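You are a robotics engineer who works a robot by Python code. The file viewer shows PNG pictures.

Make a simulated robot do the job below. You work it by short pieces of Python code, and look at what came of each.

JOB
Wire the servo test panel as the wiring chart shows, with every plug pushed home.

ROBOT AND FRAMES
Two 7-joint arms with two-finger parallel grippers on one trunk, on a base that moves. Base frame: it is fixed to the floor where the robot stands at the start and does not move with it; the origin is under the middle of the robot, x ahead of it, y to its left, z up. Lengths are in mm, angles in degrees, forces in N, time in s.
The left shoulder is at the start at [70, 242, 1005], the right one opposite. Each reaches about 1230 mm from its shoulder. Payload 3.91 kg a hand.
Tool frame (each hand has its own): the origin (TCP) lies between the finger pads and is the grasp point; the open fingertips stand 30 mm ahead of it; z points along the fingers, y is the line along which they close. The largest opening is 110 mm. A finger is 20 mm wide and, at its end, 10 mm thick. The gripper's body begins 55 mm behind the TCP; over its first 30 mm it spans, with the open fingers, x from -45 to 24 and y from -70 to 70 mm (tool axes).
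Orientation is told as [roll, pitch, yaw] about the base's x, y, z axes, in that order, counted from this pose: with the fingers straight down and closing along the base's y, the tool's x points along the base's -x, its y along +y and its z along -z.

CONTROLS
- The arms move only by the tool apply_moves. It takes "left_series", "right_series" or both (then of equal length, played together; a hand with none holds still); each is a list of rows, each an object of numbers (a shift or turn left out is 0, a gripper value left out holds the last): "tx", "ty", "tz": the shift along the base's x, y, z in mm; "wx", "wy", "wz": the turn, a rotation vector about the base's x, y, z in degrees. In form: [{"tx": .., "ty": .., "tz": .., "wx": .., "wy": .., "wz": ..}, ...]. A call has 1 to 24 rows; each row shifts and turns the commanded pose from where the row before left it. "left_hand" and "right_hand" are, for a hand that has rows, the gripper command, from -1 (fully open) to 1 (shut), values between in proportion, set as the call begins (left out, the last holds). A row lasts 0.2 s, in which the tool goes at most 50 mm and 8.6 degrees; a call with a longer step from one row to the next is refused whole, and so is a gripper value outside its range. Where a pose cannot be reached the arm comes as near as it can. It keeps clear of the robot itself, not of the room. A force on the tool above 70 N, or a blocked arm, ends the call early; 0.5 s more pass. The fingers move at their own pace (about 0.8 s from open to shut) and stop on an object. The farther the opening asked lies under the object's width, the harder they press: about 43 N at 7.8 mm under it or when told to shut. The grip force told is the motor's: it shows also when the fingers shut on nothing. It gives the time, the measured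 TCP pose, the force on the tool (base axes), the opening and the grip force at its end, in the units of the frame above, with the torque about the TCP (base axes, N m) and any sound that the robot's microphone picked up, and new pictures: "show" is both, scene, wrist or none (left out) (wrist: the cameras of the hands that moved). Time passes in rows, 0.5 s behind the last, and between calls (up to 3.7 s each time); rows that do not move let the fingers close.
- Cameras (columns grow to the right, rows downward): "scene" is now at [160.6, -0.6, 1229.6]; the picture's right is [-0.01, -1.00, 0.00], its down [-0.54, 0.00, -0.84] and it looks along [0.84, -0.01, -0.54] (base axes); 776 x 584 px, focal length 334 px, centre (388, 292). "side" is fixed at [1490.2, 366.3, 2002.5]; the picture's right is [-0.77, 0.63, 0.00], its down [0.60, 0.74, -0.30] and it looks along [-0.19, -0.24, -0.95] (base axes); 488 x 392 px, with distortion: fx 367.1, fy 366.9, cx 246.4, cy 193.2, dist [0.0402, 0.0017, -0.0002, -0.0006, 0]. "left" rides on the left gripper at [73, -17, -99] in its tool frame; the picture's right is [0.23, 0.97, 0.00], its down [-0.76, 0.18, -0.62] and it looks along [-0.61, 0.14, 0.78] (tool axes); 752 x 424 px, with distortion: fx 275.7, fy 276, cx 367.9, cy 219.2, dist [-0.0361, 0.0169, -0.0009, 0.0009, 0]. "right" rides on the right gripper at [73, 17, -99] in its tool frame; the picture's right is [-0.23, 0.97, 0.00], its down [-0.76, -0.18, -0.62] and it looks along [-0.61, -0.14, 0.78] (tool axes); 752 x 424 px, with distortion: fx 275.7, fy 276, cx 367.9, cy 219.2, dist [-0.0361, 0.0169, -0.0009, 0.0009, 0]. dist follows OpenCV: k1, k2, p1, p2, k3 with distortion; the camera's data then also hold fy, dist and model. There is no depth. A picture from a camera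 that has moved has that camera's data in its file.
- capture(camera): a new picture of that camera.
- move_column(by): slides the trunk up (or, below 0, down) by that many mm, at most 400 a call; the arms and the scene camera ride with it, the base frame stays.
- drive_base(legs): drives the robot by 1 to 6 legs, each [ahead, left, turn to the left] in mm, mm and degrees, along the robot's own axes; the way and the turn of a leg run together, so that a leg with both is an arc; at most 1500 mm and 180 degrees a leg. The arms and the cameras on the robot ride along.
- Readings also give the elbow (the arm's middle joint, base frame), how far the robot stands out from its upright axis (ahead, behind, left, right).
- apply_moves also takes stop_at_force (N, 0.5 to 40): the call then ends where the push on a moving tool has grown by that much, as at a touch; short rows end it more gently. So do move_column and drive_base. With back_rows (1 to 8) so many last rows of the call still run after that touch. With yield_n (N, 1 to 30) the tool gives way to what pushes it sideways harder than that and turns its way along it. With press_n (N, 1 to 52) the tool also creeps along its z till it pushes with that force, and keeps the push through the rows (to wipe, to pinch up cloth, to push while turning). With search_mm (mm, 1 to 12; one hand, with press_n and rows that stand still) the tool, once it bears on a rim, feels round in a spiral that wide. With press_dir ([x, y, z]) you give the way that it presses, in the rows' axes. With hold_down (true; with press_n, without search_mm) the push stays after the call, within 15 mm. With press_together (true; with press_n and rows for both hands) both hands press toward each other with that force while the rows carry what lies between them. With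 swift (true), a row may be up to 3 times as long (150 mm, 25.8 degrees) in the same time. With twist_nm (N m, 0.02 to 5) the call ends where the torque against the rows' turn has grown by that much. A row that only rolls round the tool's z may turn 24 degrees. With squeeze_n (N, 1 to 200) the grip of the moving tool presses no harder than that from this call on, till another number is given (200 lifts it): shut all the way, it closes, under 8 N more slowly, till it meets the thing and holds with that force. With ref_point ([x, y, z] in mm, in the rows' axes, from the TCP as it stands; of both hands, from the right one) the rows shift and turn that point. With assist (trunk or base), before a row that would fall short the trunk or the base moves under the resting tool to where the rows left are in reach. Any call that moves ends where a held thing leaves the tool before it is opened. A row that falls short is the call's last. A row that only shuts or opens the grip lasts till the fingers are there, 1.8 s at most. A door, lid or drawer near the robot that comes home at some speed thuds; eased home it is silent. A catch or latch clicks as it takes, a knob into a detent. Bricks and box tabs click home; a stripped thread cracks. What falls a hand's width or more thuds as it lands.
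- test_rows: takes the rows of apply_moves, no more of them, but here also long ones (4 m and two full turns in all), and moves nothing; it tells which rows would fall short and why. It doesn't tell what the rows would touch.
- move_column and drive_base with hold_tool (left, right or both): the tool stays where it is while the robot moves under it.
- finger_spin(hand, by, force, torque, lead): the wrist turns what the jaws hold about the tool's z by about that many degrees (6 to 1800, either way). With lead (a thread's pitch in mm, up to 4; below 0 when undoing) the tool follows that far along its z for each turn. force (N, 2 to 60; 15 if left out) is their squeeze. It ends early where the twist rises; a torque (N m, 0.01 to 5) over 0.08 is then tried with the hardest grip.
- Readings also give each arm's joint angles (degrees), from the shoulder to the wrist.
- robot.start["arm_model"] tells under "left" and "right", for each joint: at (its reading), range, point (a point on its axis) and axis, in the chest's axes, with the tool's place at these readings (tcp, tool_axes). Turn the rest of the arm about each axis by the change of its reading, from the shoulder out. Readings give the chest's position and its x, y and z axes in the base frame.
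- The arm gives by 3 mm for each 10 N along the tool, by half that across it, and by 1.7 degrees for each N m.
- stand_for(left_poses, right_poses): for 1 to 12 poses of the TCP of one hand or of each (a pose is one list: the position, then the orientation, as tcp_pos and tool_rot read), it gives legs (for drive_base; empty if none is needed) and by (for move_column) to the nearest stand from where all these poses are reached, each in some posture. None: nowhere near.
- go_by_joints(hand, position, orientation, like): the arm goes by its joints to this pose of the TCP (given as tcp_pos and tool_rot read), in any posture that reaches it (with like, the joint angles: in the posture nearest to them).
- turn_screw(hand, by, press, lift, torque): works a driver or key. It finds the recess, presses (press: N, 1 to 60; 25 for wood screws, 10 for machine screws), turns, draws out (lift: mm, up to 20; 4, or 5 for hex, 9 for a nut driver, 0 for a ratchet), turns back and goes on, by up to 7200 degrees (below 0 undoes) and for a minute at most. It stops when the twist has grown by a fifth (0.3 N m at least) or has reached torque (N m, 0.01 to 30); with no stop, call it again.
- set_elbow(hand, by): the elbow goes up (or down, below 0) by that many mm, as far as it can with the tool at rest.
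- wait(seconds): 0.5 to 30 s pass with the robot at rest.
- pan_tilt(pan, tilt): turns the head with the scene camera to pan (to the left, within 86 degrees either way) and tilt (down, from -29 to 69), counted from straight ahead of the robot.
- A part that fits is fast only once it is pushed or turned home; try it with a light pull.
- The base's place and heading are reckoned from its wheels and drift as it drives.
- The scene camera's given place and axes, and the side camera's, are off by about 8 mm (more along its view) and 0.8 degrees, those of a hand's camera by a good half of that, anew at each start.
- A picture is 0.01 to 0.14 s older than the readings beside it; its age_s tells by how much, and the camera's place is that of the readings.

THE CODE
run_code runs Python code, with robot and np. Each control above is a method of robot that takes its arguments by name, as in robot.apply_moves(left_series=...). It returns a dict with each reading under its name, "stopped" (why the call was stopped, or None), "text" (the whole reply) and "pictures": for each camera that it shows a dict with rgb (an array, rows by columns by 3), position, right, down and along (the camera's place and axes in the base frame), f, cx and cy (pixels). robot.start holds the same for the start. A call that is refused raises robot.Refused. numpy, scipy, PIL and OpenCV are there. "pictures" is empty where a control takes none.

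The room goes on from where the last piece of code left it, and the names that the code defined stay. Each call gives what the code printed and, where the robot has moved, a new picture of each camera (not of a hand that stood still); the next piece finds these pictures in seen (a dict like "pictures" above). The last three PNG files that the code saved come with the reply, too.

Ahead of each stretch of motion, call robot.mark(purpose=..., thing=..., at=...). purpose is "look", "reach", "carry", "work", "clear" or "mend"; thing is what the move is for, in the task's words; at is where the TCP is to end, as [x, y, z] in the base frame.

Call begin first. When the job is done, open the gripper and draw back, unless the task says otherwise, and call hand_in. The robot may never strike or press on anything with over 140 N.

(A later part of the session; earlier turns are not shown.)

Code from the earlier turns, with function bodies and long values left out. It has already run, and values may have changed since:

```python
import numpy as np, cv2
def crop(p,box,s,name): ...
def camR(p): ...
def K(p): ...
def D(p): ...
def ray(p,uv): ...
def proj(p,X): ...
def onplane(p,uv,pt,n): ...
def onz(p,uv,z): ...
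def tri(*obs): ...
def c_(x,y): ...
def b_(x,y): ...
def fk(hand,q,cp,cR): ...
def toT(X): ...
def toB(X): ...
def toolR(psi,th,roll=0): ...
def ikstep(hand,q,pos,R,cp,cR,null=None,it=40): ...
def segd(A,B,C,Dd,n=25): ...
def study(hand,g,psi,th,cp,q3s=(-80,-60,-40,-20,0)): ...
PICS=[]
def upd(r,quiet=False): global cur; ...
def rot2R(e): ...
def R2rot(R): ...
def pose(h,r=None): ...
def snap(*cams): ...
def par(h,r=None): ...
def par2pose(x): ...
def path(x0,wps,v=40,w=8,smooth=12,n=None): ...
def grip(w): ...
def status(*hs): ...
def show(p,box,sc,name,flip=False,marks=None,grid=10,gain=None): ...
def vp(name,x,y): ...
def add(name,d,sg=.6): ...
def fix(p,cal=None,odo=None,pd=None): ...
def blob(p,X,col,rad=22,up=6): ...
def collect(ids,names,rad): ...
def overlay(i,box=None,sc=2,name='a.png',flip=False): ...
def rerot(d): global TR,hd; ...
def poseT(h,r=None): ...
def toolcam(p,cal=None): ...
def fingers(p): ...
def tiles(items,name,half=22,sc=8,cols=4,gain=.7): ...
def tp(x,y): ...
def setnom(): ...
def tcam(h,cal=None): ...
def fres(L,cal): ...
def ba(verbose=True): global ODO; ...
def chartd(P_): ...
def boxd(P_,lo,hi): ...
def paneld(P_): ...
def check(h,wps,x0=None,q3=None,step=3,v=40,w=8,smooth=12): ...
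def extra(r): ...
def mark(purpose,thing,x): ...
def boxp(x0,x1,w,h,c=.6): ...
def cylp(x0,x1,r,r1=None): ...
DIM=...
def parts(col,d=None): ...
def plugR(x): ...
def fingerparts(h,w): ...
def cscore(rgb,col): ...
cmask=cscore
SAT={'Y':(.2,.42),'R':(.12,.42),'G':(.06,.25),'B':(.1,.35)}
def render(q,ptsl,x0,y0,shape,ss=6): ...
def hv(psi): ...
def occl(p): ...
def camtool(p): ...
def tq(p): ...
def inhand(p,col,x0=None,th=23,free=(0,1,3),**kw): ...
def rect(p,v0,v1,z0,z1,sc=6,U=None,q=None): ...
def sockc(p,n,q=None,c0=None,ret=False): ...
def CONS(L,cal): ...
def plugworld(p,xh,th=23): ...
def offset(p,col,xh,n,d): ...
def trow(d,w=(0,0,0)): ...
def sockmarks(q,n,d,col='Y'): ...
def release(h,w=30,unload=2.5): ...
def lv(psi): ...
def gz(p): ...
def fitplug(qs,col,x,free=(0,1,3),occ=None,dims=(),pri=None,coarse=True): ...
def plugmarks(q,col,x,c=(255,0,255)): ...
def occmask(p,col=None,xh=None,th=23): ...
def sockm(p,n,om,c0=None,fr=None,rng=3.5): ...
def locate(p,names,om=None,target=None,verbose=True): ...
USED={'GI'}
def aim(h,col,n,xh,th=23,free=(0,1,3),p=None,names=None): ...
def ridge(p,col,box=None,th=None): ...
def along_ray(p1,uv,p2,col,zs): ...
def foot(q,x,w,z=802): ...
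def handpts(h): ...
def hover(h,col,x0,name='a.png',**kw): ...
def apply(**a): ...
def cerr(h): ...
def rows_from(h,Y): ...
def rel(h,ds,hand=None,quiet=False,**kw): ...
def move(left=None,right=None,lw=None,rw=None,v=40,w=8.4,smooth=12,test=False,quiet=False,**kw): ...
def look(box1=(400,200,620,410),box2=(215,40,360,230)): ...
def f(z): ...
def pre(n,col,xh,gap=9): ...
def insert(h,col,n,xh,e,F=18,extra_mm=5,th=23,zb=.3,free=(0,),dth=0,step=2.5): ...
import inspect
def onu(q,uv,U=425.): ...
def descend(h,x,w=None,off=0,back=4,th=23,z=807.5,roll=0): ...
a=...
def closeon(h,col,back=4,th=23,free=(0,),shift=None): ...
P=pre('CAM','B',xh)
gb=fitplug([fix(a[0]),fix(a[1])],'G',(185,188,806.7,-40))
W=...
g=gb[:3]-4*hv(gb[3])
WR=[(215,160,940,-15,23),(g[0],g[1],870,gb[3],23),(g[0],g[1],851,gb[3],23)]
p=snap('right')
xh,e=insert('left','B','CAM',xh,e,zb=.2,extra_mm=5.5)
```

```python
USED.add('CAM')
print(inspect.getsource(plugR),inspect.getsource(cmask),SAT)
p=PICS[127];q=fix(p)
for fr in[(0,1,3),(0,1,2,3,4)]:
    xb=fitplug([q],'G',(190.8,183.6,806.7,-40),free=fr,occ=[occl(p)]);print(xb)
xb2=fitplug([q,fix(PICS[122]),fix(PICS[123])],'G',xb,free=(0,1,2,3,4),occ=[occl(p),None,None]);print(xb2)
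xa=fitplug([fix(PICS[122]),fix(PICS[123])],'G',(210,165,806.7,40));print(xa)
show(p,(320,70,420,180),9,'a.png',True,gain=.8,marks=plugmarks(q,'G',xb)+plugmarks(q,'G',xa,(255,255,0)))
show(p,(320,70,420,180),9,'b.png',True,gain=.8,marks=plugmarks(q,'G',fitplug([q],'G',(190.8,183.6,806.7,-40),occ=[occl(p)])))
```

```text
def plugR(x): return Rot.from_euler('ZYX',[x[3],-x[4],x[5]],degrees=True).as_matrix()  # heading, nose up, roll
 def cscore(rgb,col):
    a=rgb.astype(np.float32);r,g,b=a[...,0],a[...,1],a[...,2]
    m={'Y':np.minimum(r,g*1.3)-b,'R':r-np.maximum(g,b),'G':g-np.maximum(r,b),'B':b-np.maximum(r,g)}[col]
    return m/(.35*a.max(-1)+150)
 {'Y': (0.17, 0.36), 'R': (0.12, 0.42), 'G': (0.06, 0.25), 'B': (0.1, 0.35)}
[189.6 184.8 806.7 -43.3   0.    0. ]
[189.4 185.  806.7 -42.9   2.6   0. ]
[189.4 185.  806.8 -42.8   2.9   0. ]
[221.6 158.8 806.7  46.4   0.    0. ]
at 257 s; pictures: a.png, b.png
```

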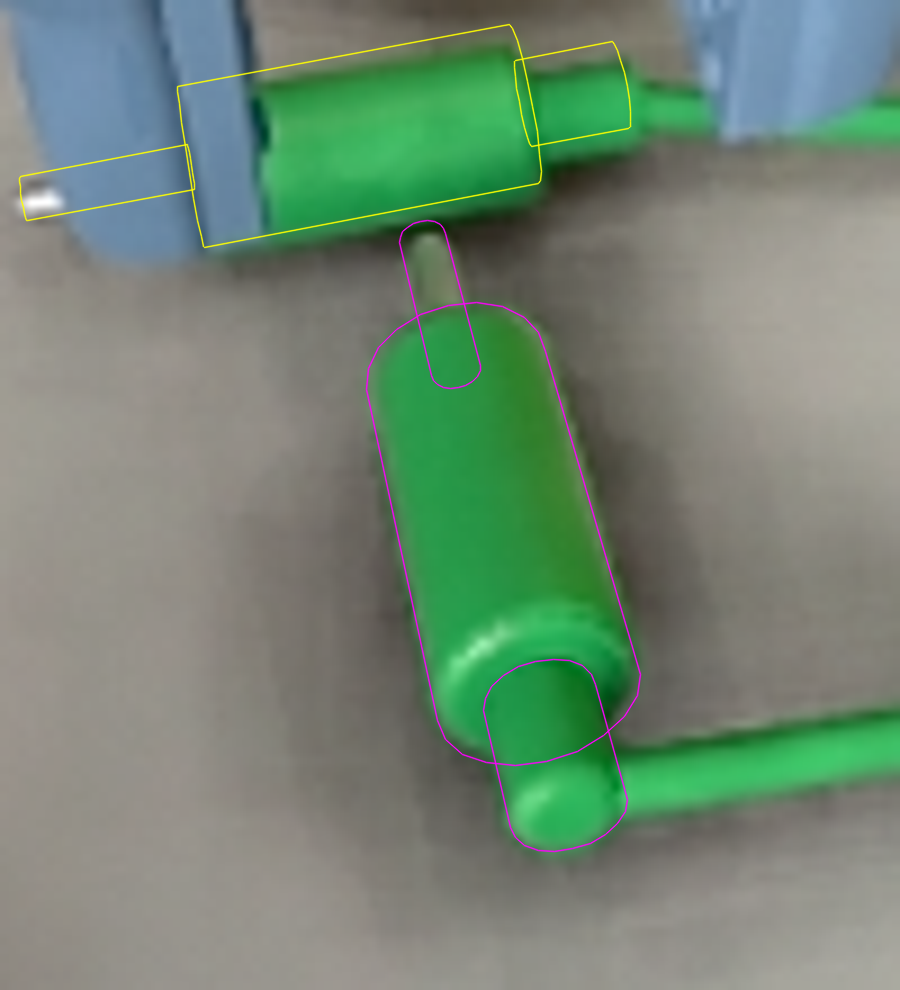

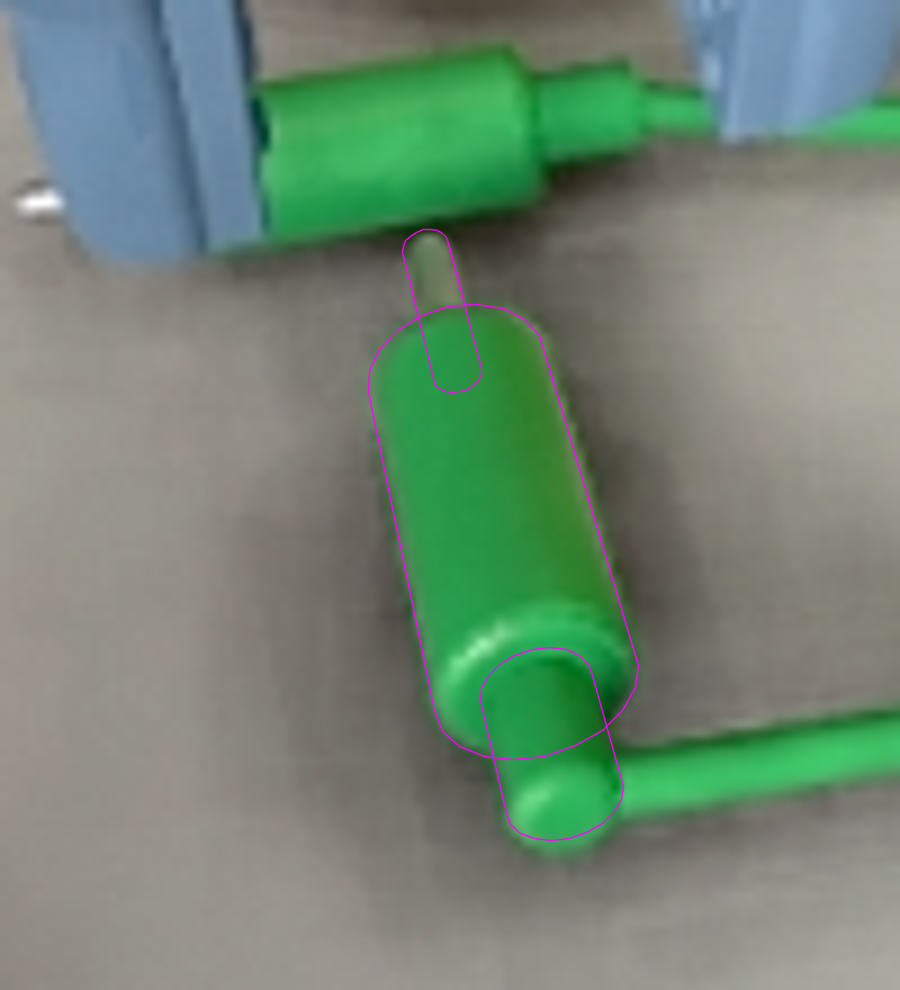

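```python
DIM['G']['rl']=DIM['R']['rl']=9.3
xb=fitplug([q],'G',(190.8,183.6,806.7,-40),occ=[occl(p)]);print(xb)
W=[(386,146,1000,0,19),(368,210,1052,0,18),(368,820,1055,0,19),(300,1025,930,0,23),(282,1046,850,0,23)]
check('left',W,step=5)
if move(left=W,test=True):
    mark('clear','blue plug in CAMERA OUT',W[0]);release('left',26)
    mark('reach','plug of the far green lead',(282,1046,807,0,23));move(left=W,lw=23,v=45)
    xg2=hover('left','G',(286,1046,0),name='b.png')
    g=xb[:3]-4*hv(xb[3]);mark('reach','plug of the near green lead',(g[0],g[1],807,xb[3],23))
    ok=descend('right',xb,z=806.9,back=3.5);print(ok)
    if ok: xh=closeon('right','G',3.5)
```

```text
[189.7 184.7 806.7 -43.1   0.    0. ]
2 [ 373.  194. 1039.    0.   18.    0.] [  93.   -3. -107.   98. -108.   76.  -75.] 20 202 93 205 187
7 [ 368.  386. 1053.    0.   18.    0.] [  94.   18. -107.  117. -113.   78.  -77.] 27 84 108 169 202
12 [ 368.  583. 1054.    0.   19.    0.] [  92.   42. -107.  128. -118.   76.  -89.] 16 72 109 163 205
17 [ 368.  780. 1055.    0.   19.    0.] [  92.   66. -107.  131. -118.   70. -110.] 13 71 130 158 260
22 [325. 949. 976.   0.  22.   0.] [  82.   84. -107.  127. -125.   57. -126.] 17 70 261 134 361
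27 [ 282. 1046.  850.    0.   23.    0.] [  67.   87. -107.  118. -134.   39. -128.] 26 158 364 178 430
min: joint margin, hand-chart, hand-panel, forearm-chart, forearm-panel [ 13  34  38 128 133]
28 every row is in reach
  >> stops so far: 1, the hardest at 113 N
  >> stops so far: 1, the hardest at 113 N
  >> stops so far: 1, the hardest at 113 N
left t266 G [ 283.6 1044.5  850.8   -0.4   23.2   -0.4] F [-0.3 -0.4  0.6] w 22.4 0.1 q [  80.   87. -121.  119. -137.   38. -125.] elb [-144. 1271. 1356.]
   err [array([ 1. , -1.3,  0.5])]
pic 129 plug [ 287.6 1046.7  806.7    0.     0.     0. ]
  >> stops so far: 1, the hardest at 113 N
right t268 G [186.2 185.8 806.2 -43.4  22.9   0. ] F [0.4 0.6 0.4] w 23.8 0.0 q [  66.   59. -121.  134. -155.   82.  -42.] elb [  94. -196. 1241.]
True
  >> stops so far: 1, the hardest at 113 N
right t268 G [186.8 186.9 807.8 -43.4  22.9  -0.1] F [ 0.2  0.2 -0.4] w 11.1 43.0 q [  66.   59. -121.  134. -155.   82.  -42.] elb [  93. -197. 1242.]
pic 130 in hand [ 3.8  0.  -0.8  0.   0.   0. ]
at 269 s; pictures: scene, right, left, side, b.png, h.png
```

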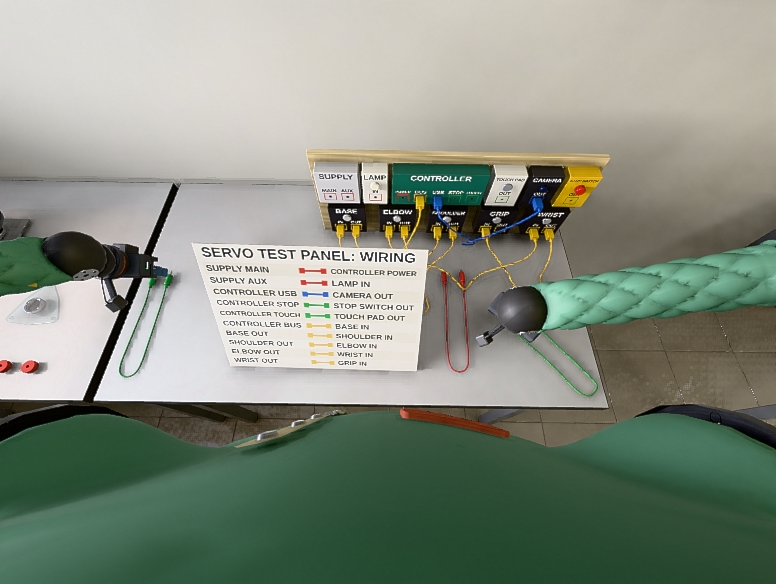

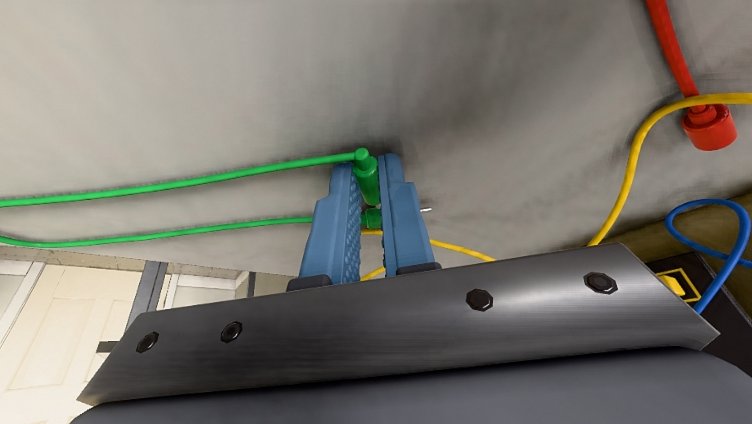

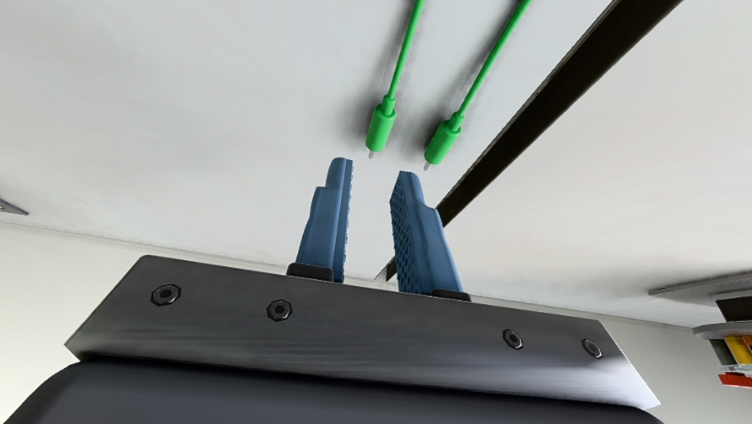

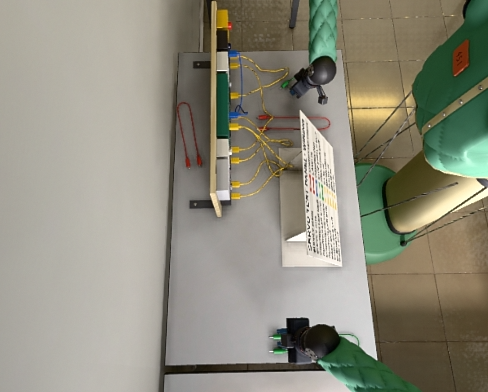

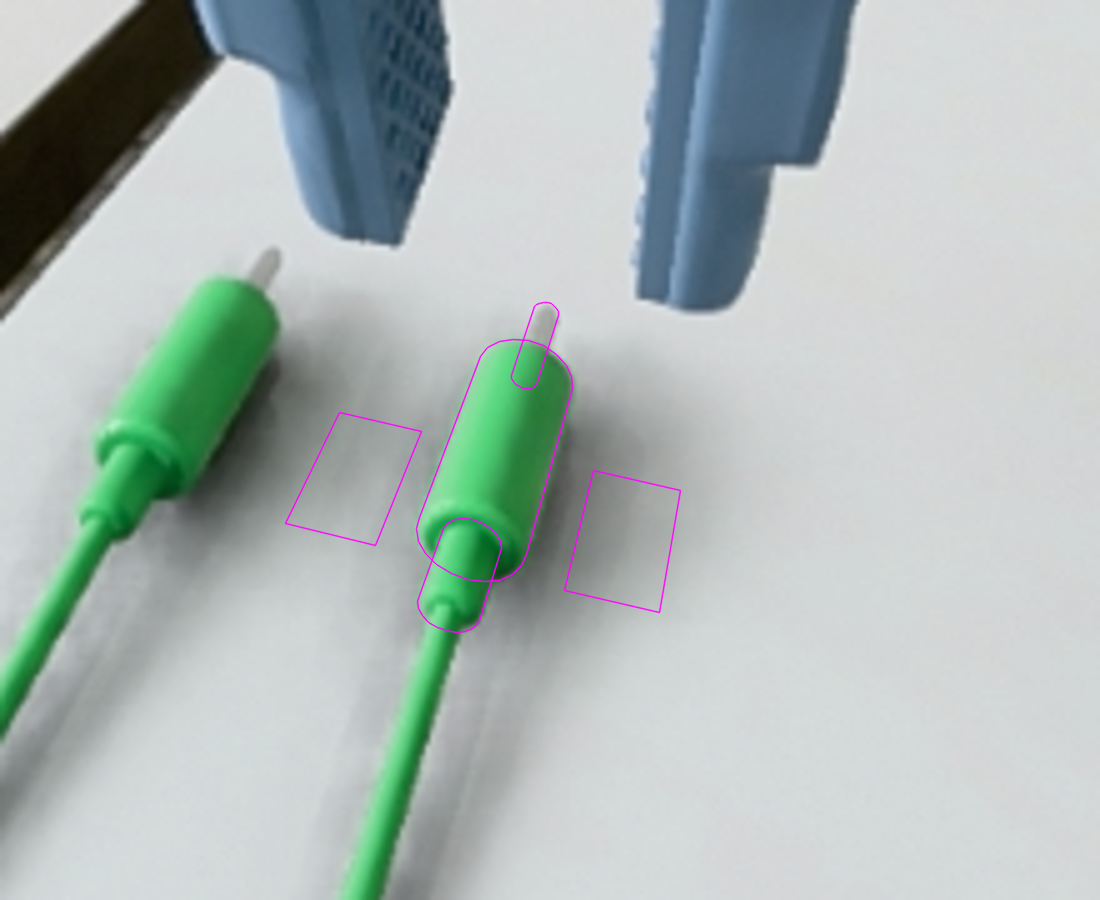

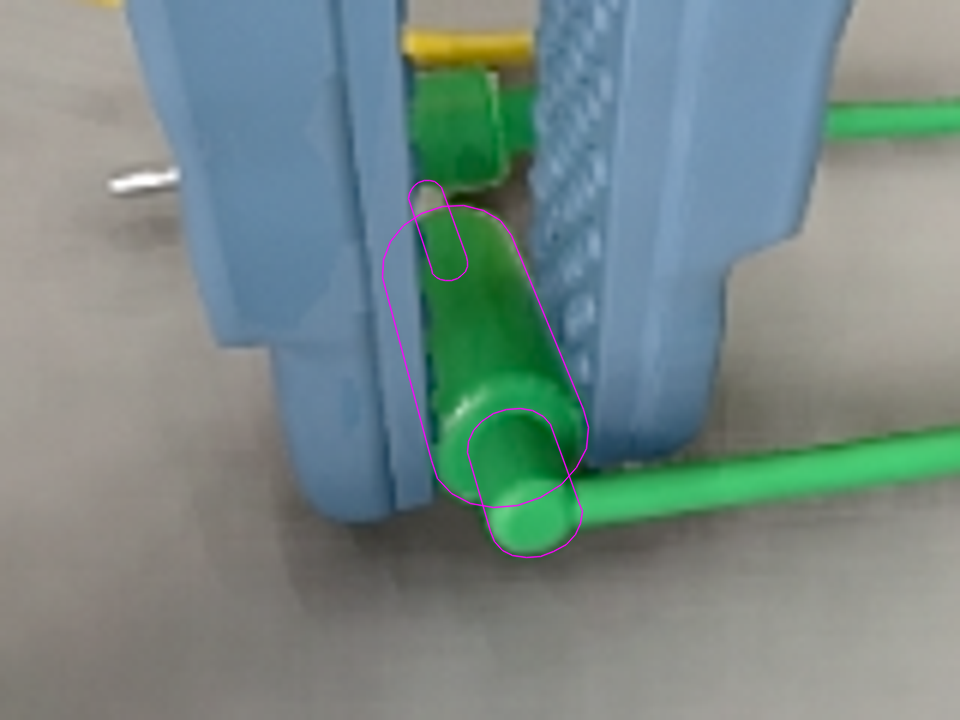

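```python
P=pre('TOUCH','G',xh);xh0=xh.copy()
W=[(188,189,860,-42,23),(215,215,950,-28,23),(300,280,1000,-8,23),(360,296,985,0,23),P]
check('right',W,step=3)
if move(right=W,test=True):
    mark('carry','green plug to CONTROLLER TOUCH',P);move(right=W,v=34)
    SAT['G']=(.16,.3)
    xh,e=aim('right','G','TOUCH',xh,free=(0,1))
```

```text
1 [189. 190. 861. -41.  23.  -0.] [  71.   61. -121.  138. -151.   84.  -46.] 6 107 192 168 250
4 [224. 222. 955. -26.  23.   0.] [  83.   61. -121.  143. -143.   82.  -61.] 1 113 168 176 252
7 [303. 279. 997.  -8.  23.   0.] [  92.   55. -121.  138. -135.   74.  -78.] 6 81 115 163 214
10 [385. 296. 971.   0.  23.   0.] [  92.   51. -121.  127. -132.   65.  -89.] 17 82 37 157 141
min: joint margin, hand-chart, hand-panel, forearm-chart, forearm-panel [  1  76  37 157 141]
11 every row is in reach
  >> stops so far: 1, the hardest at 113 N
right t271 G [384.5 296.  969.9  -0.2  23.4   0.1] F [-0.4 -0.6  0.6] w 11.1 43.2 q [  87.   53. -114.  128. -134.   68.  -91.] elb [ 177. -165. 1347.]
   err [array([-0.4,  0.1, -0.5])]
pic 131 in hand [ 3.8  0.4 -0.8  0.   0.   0. ]
    POWER [-0.5, 0.25] score 0.85 vis 43 53
    STOP [-0.5, 0.12] score 0.91 vis 43 53
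    PAD [-0.75, -0.12] score 0.95 vis 43 53
    SW [-0.88, -0.38] score 0.89 vis 43 53
panel shift [-0.08, -0.53, 0.09]
tip [416.  295.6 969.3] socket-tip [8.87, -0.18, -0.02] plug ypr [-0.4 -0.4  0.1]
at 271 s; pictures: scene, right, side, a.png
```

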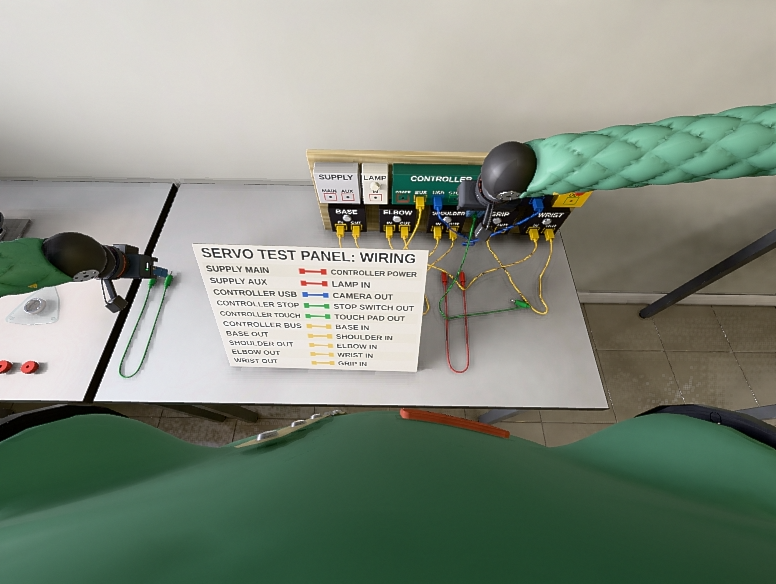

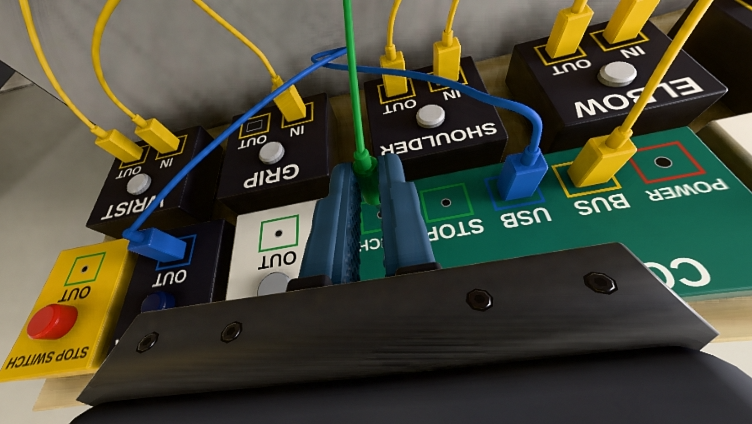

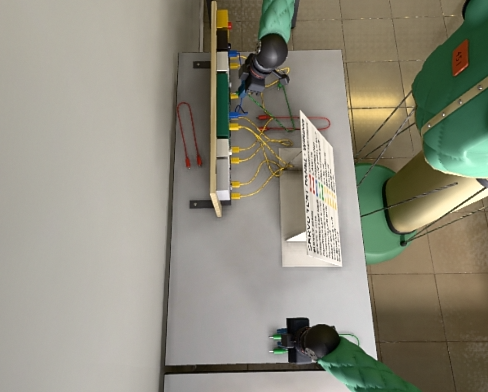

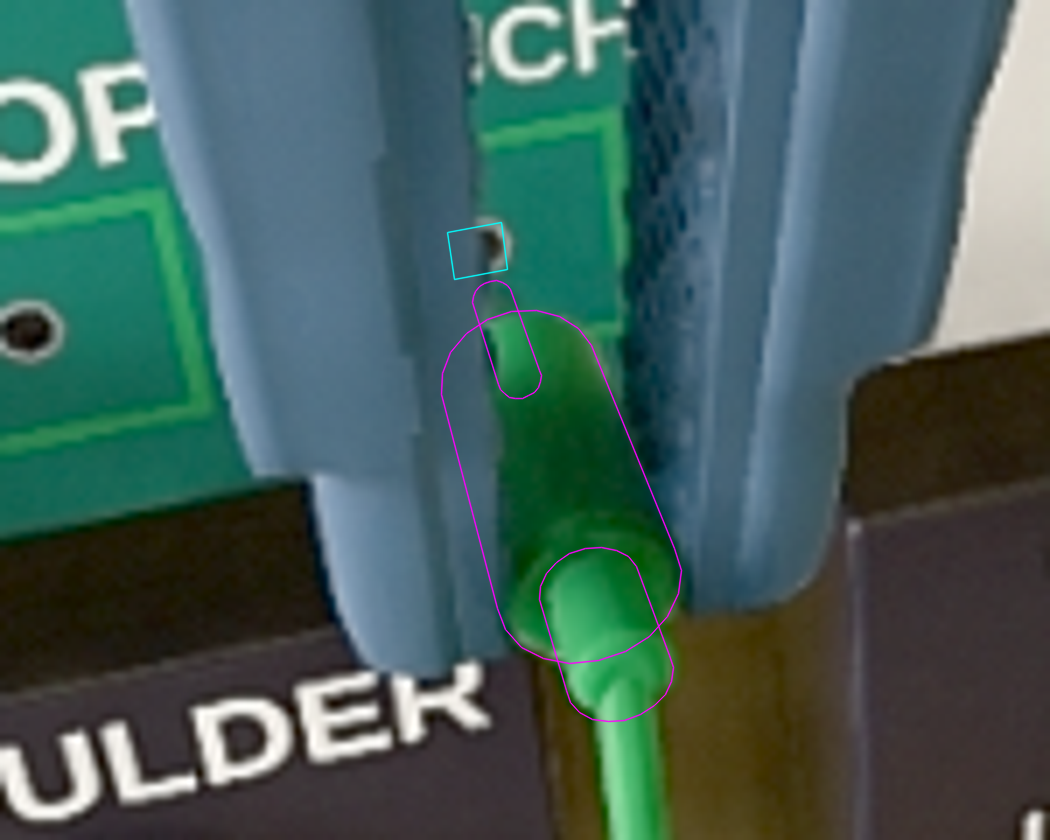

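```python
e+=np.array([0,-.15,.1])
xh,e=insert('right','G','TOUCH',xh,e,zb=.2,extra_mm=5)
a=look((400,200,620,410),(215,40,360,230))
```

```text
>> heard: snap
  >> stops so far: 1, the hardest at 113 N
right t274 G [406.1 296.  970.6  -0.1  22.5   0. ] F [-13.5   0.5  -1.9] w 11.1 43.5 q [  88.   52. -114.  126. -131.   67.  -93.] elb [ 182. -154. 1353.]
moved [21.6 -0.   0.6  0.2 -0.9 -0.1] expected 22.170668156679756 torque [-0.02, 0.34, 0.06]
pic 132 in hand [ 3.2  0.4 -0.8  0.   0.   0. ]
    POWER [0.12, -0.12] score 0.86 vis 43 53
    STOP [0.12, -0.38] score 0.92 vis 43 53
    PAD [-0.25, -0.75] score 0.96 vis 43 53
    SW [-0.62, -1.12] score 0.90 vis 43 53
panel shift [-0.15, 0.07, -0.37]
tip [436.8 296.4 969.6] socket-tip [-11.99, -0.44, -0.8] plug ypr [-0.2  0.5  0.1]
[133, 134]
at 274 s; pictures: scene, right, side, a.png, b.png, c.png
```

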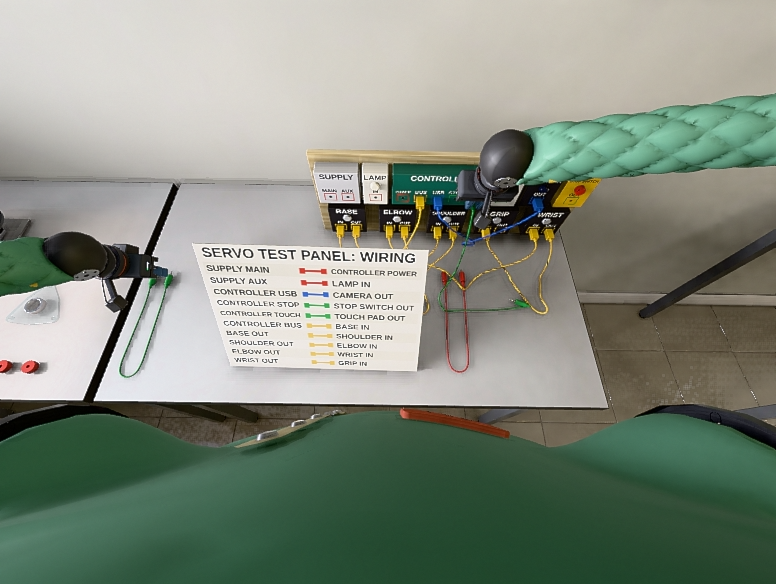

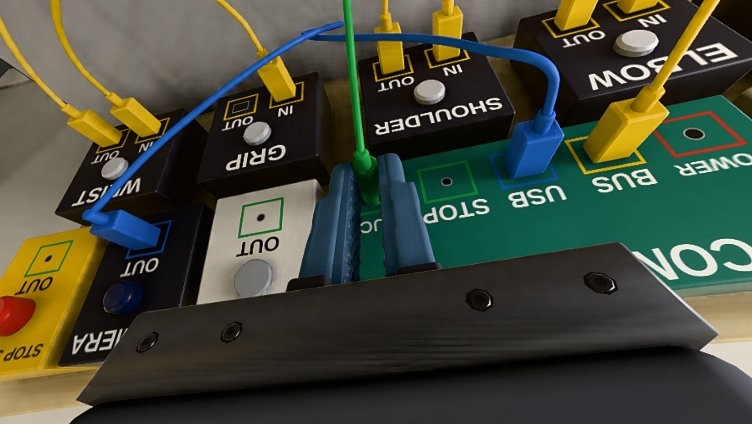

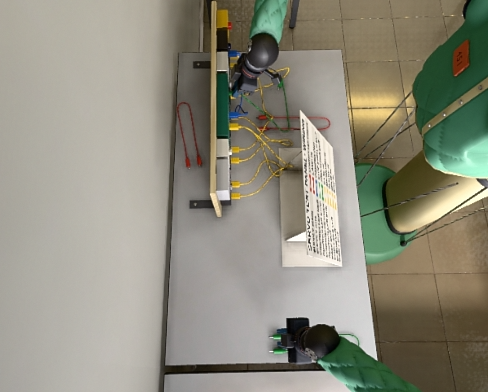

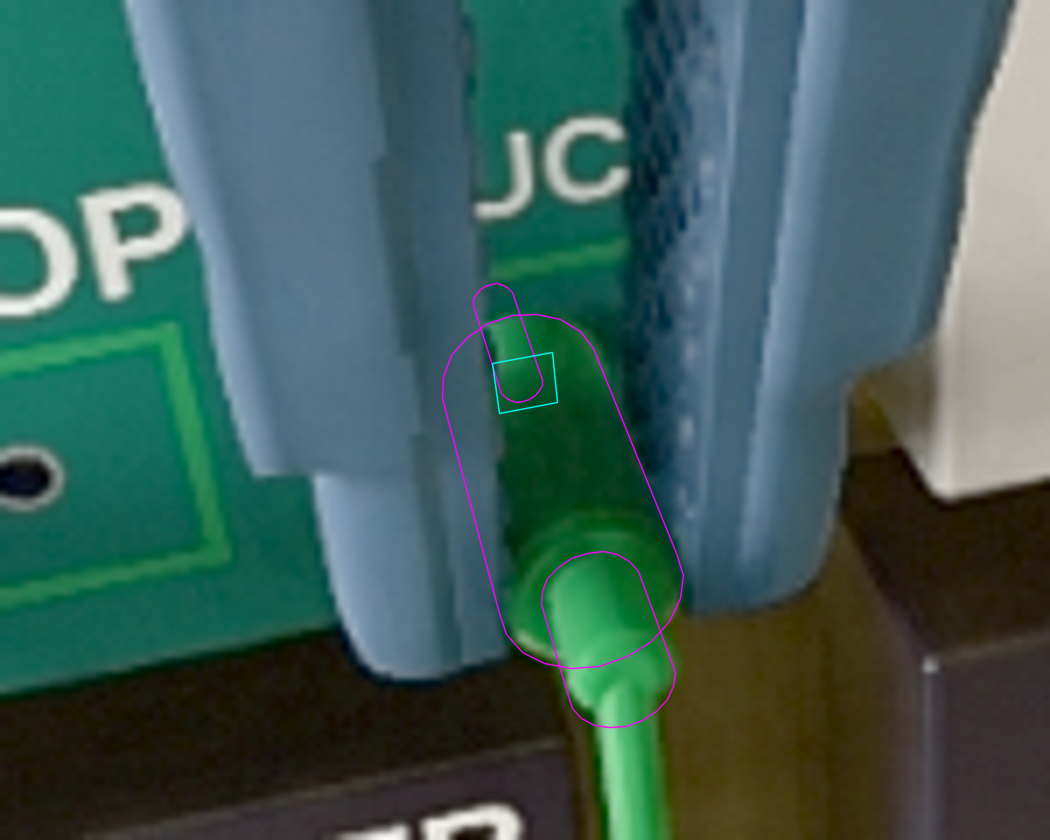

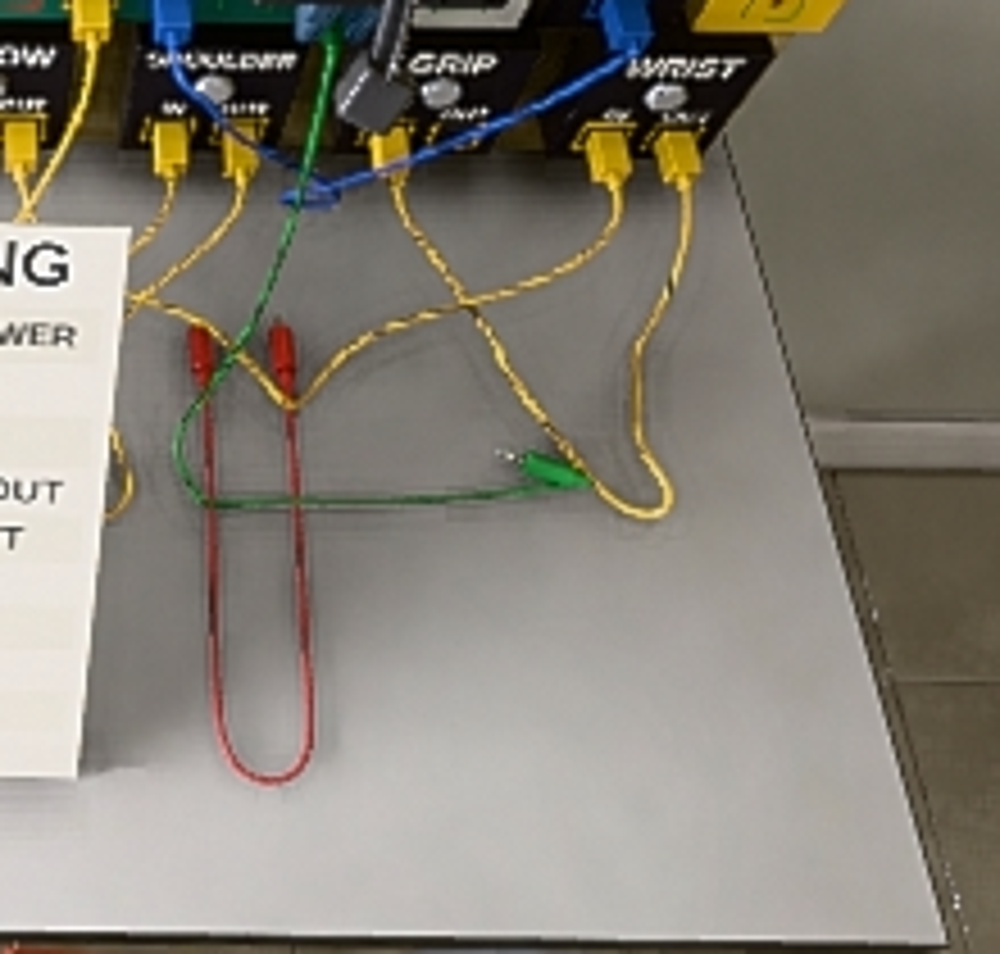

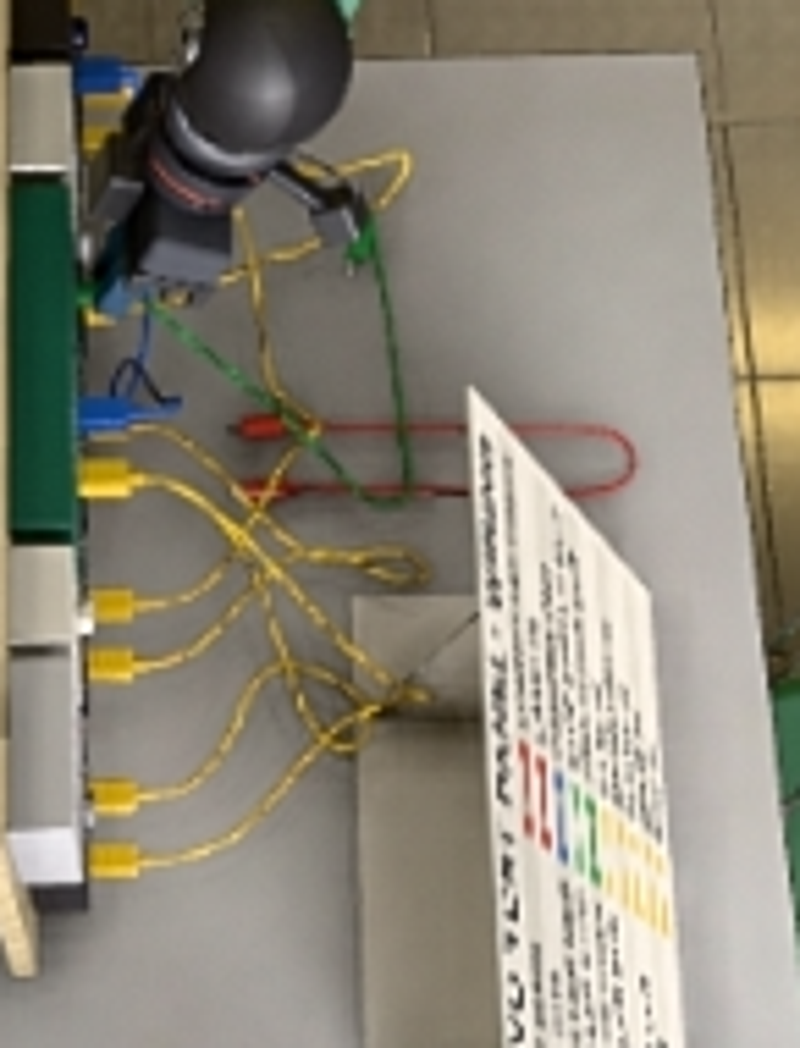

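```python
USED.add('TOUCH');SAT['G']=(.06,.25)
xa=fitplug([fix(a[0])],'G',(228,160,806.7,62));print(xa)
g=xa[:3]-0*hv(45)
W=[(386,296,1000,0,21),(345,262,1010,8,22),(262,185,930,36,23),(g[0],g[1],858,45,23)]
check('right',W,step=3)
if move(right=W,test=True):
    mark('clear','green plug in CONTROLLER TOUCH',W[0]);release('right',23)
    mark('reach','free plug of the green lead from CONTROLLER TOUCH',(g[0],g[1],807,45,23));move(right=W)
    x=hover('right','G',(xa[0],xa[1],xa[3]))
    a=look((470,260,570,340),(250,55,320,125))
```

```text
[236.6 155.7 806.7  67.6   0.    0. ]
2 [ 341.  258. 1004.   10.   22.    0.] [  89.   61. -114.  134. -130.   65. -106.] 10 127 83 205 193
5 [271. 194. 939.  33.  23.   0.] [  78.   75. -114.  135. -134.   51. -137.] 9 174 116 260 211
8 [237. 156. 858.  45.  23.   0.] [  69.   78. -113.  130. -136.   40. -155.] 14 218 142 298 214
min: joint margin, hand-chart, hand-panel, forearm-chart, forearm-panel [  9  89  39 171 144]
9 every row is in reach
  >> stops so far: 1, the hardest at 113 N
  >> stops so far: 1, the hardest at 113 N
right t277 G [234.9 157.2 858.1  45.1  22.9  -0.1] F [ 0.8 -0.  -0.1] w 23.8 0.1 q [  80.   77. -125.  131. -139.   38. -150.] elb [ -26. -271. 1332.]
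   err [array([-1.3,  1.3, -0.1])]
pic 135 plug [238.2 156.1 806.7  68.5   0.    0. ]
[136, 137]
at 277 s; pictures: scene, right, side, a.png, b.png, c.png
```

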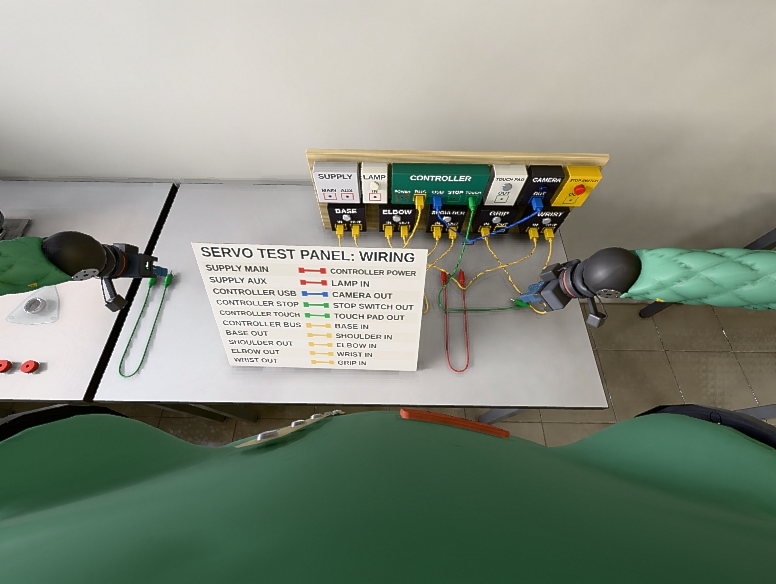

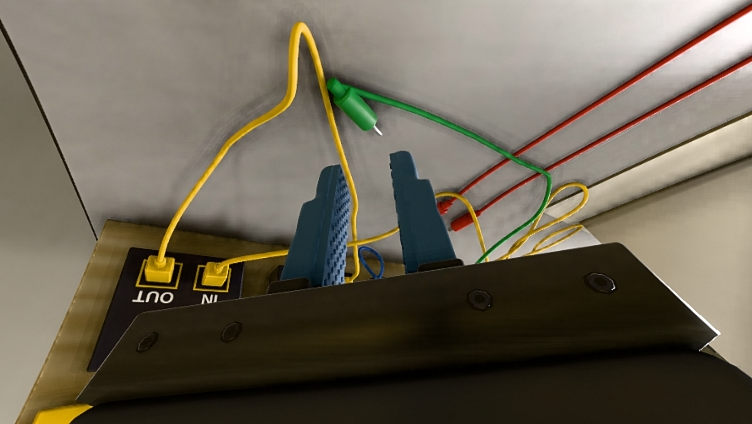

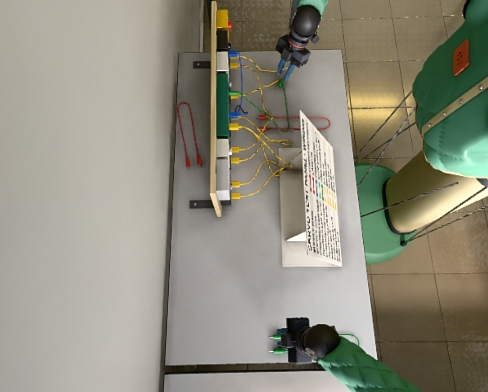

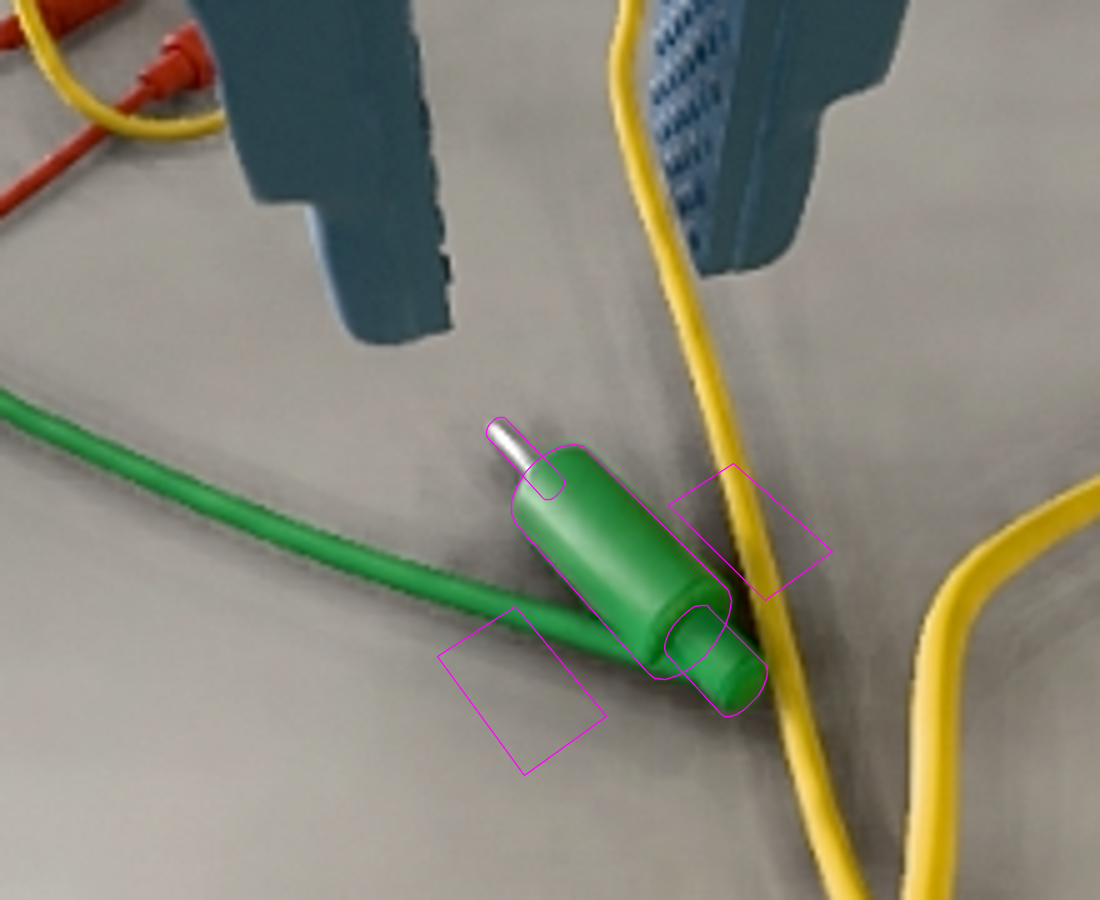

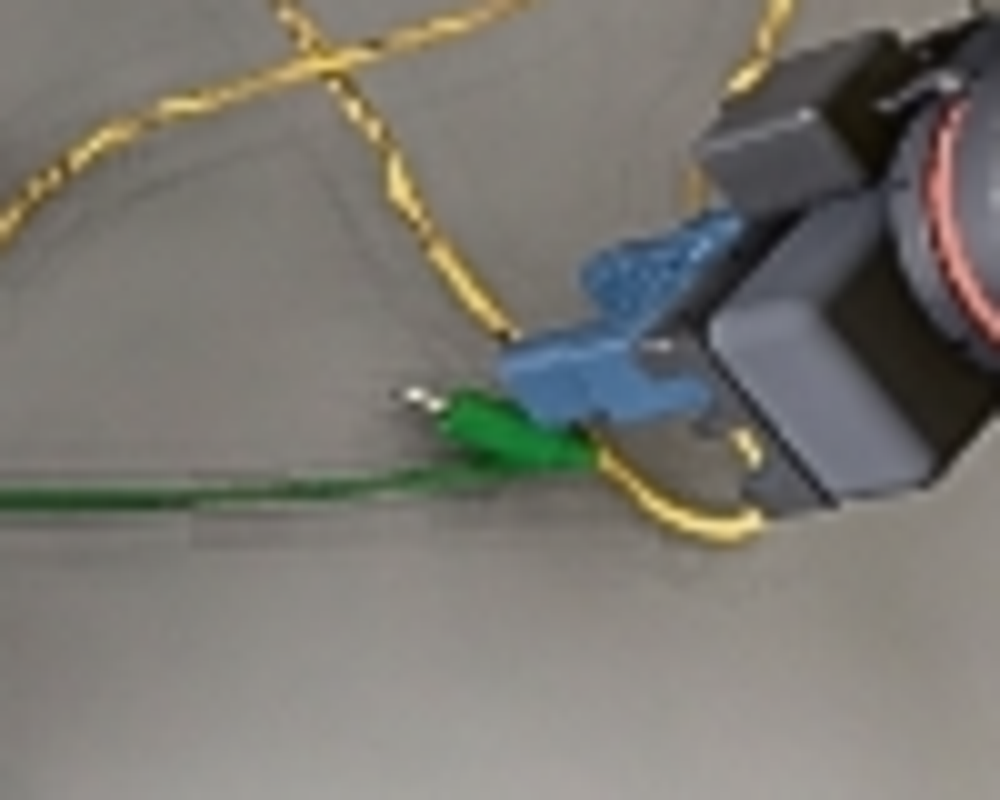

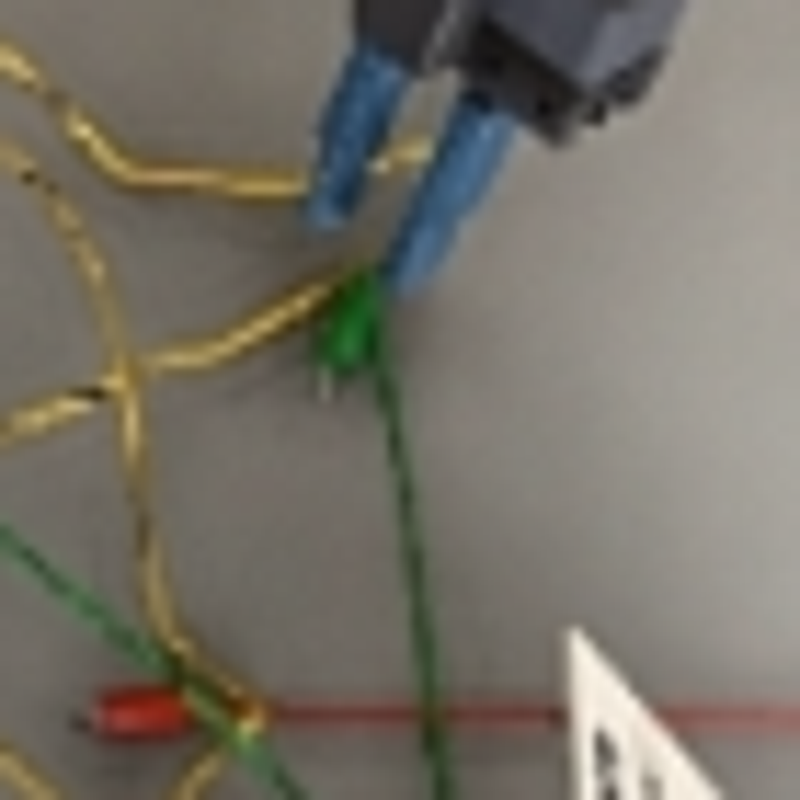

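```python
p=PICS[135];q=fix(p);qs=fix(PICS[136]);qd=fix(PICS[137])
for uv in[(780,690),(740,490),(690,320)]:
    print([onz(q,vp('a.png',*uv),z).round() for z in(802,812)])
print(onz(qs,vp('b.png',600,450),802),onz(qs,vp('b.png',600,450),812),onz(qs,vp('b.png',480,310),802),onz(qs,vp('b.png',480,310),812))
print([onz(q,vp('a.png',*uv),802.5).round() for uv in[(600,635),(400,580),(100,450)]])
g0=np.r_[x[:2]+1*hv(68)[:2],810.8,60,23,0];g1=np.array([203,135,810.8,20,23,0.])
xn=np.r_[g1[:2]+1*hv(20)[:2],806.7,24,0,0]
show(p,(260,0,480,180),5,'a.png',True,gain=.8,marks=plugmarks(q,'G',x)+foot(q,g0,19,805)+plugmarks(q,'G',xn,(0,255,255))+[(m[0],(0,255,255),1) for m in foot(q,g1,22)])
check('right',[tuple(g0),tuple(g1)],step=2,v=12);move(right=[tuple(g0),tuple(g1)],test=True)
```

```text
[array([235., 133., 802.]), array([228., 130., 812.])]
[array([258., 150., 802.]), array([250., 145., 812.])]
[array([283., 171., 802.]), array([274., 165., 812.])]
[234.2 130.1 802. ] [229.4 134.9 812. ] [273.4 153.6 802. ] [268.  158.1 812. ]
[array([230., 154., 802.]), array([225., 180., 802.]), array([220., 231., 802.])]
1 [236. 157. 840.  51.  23.  -0.] [  78.   75. -125.  128. -135.   36. -159.] 13 221 140 299 205
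3 [237. 156. 818.  56.  23.  -0.] [  77.   74. -125.  125. -132.   33. -167.] 5 228 137 303 197
5 [228. 150. 811.  48.  23.  -0.] [  75.   74. -125.  126. -141.   34. -152.] 18 228 150 303 215
7 [214. 142. 811.  32.  23.  -0.] [  73.   75. -125.  129. -154.   39. -127.] 10 229 174 298 243
9 [203. 135. 811.  20.  23.   0.] [  71.   75. -125.  131. -160.   45. -112.] 4 231 195 293 260
min: joint margin, hand-chart, hand-panel, forearm-chart, forearm-panel [  4 218 137 293 197]
8 every row is in reach
at 277 s; pictures: scene, side, a.png
```

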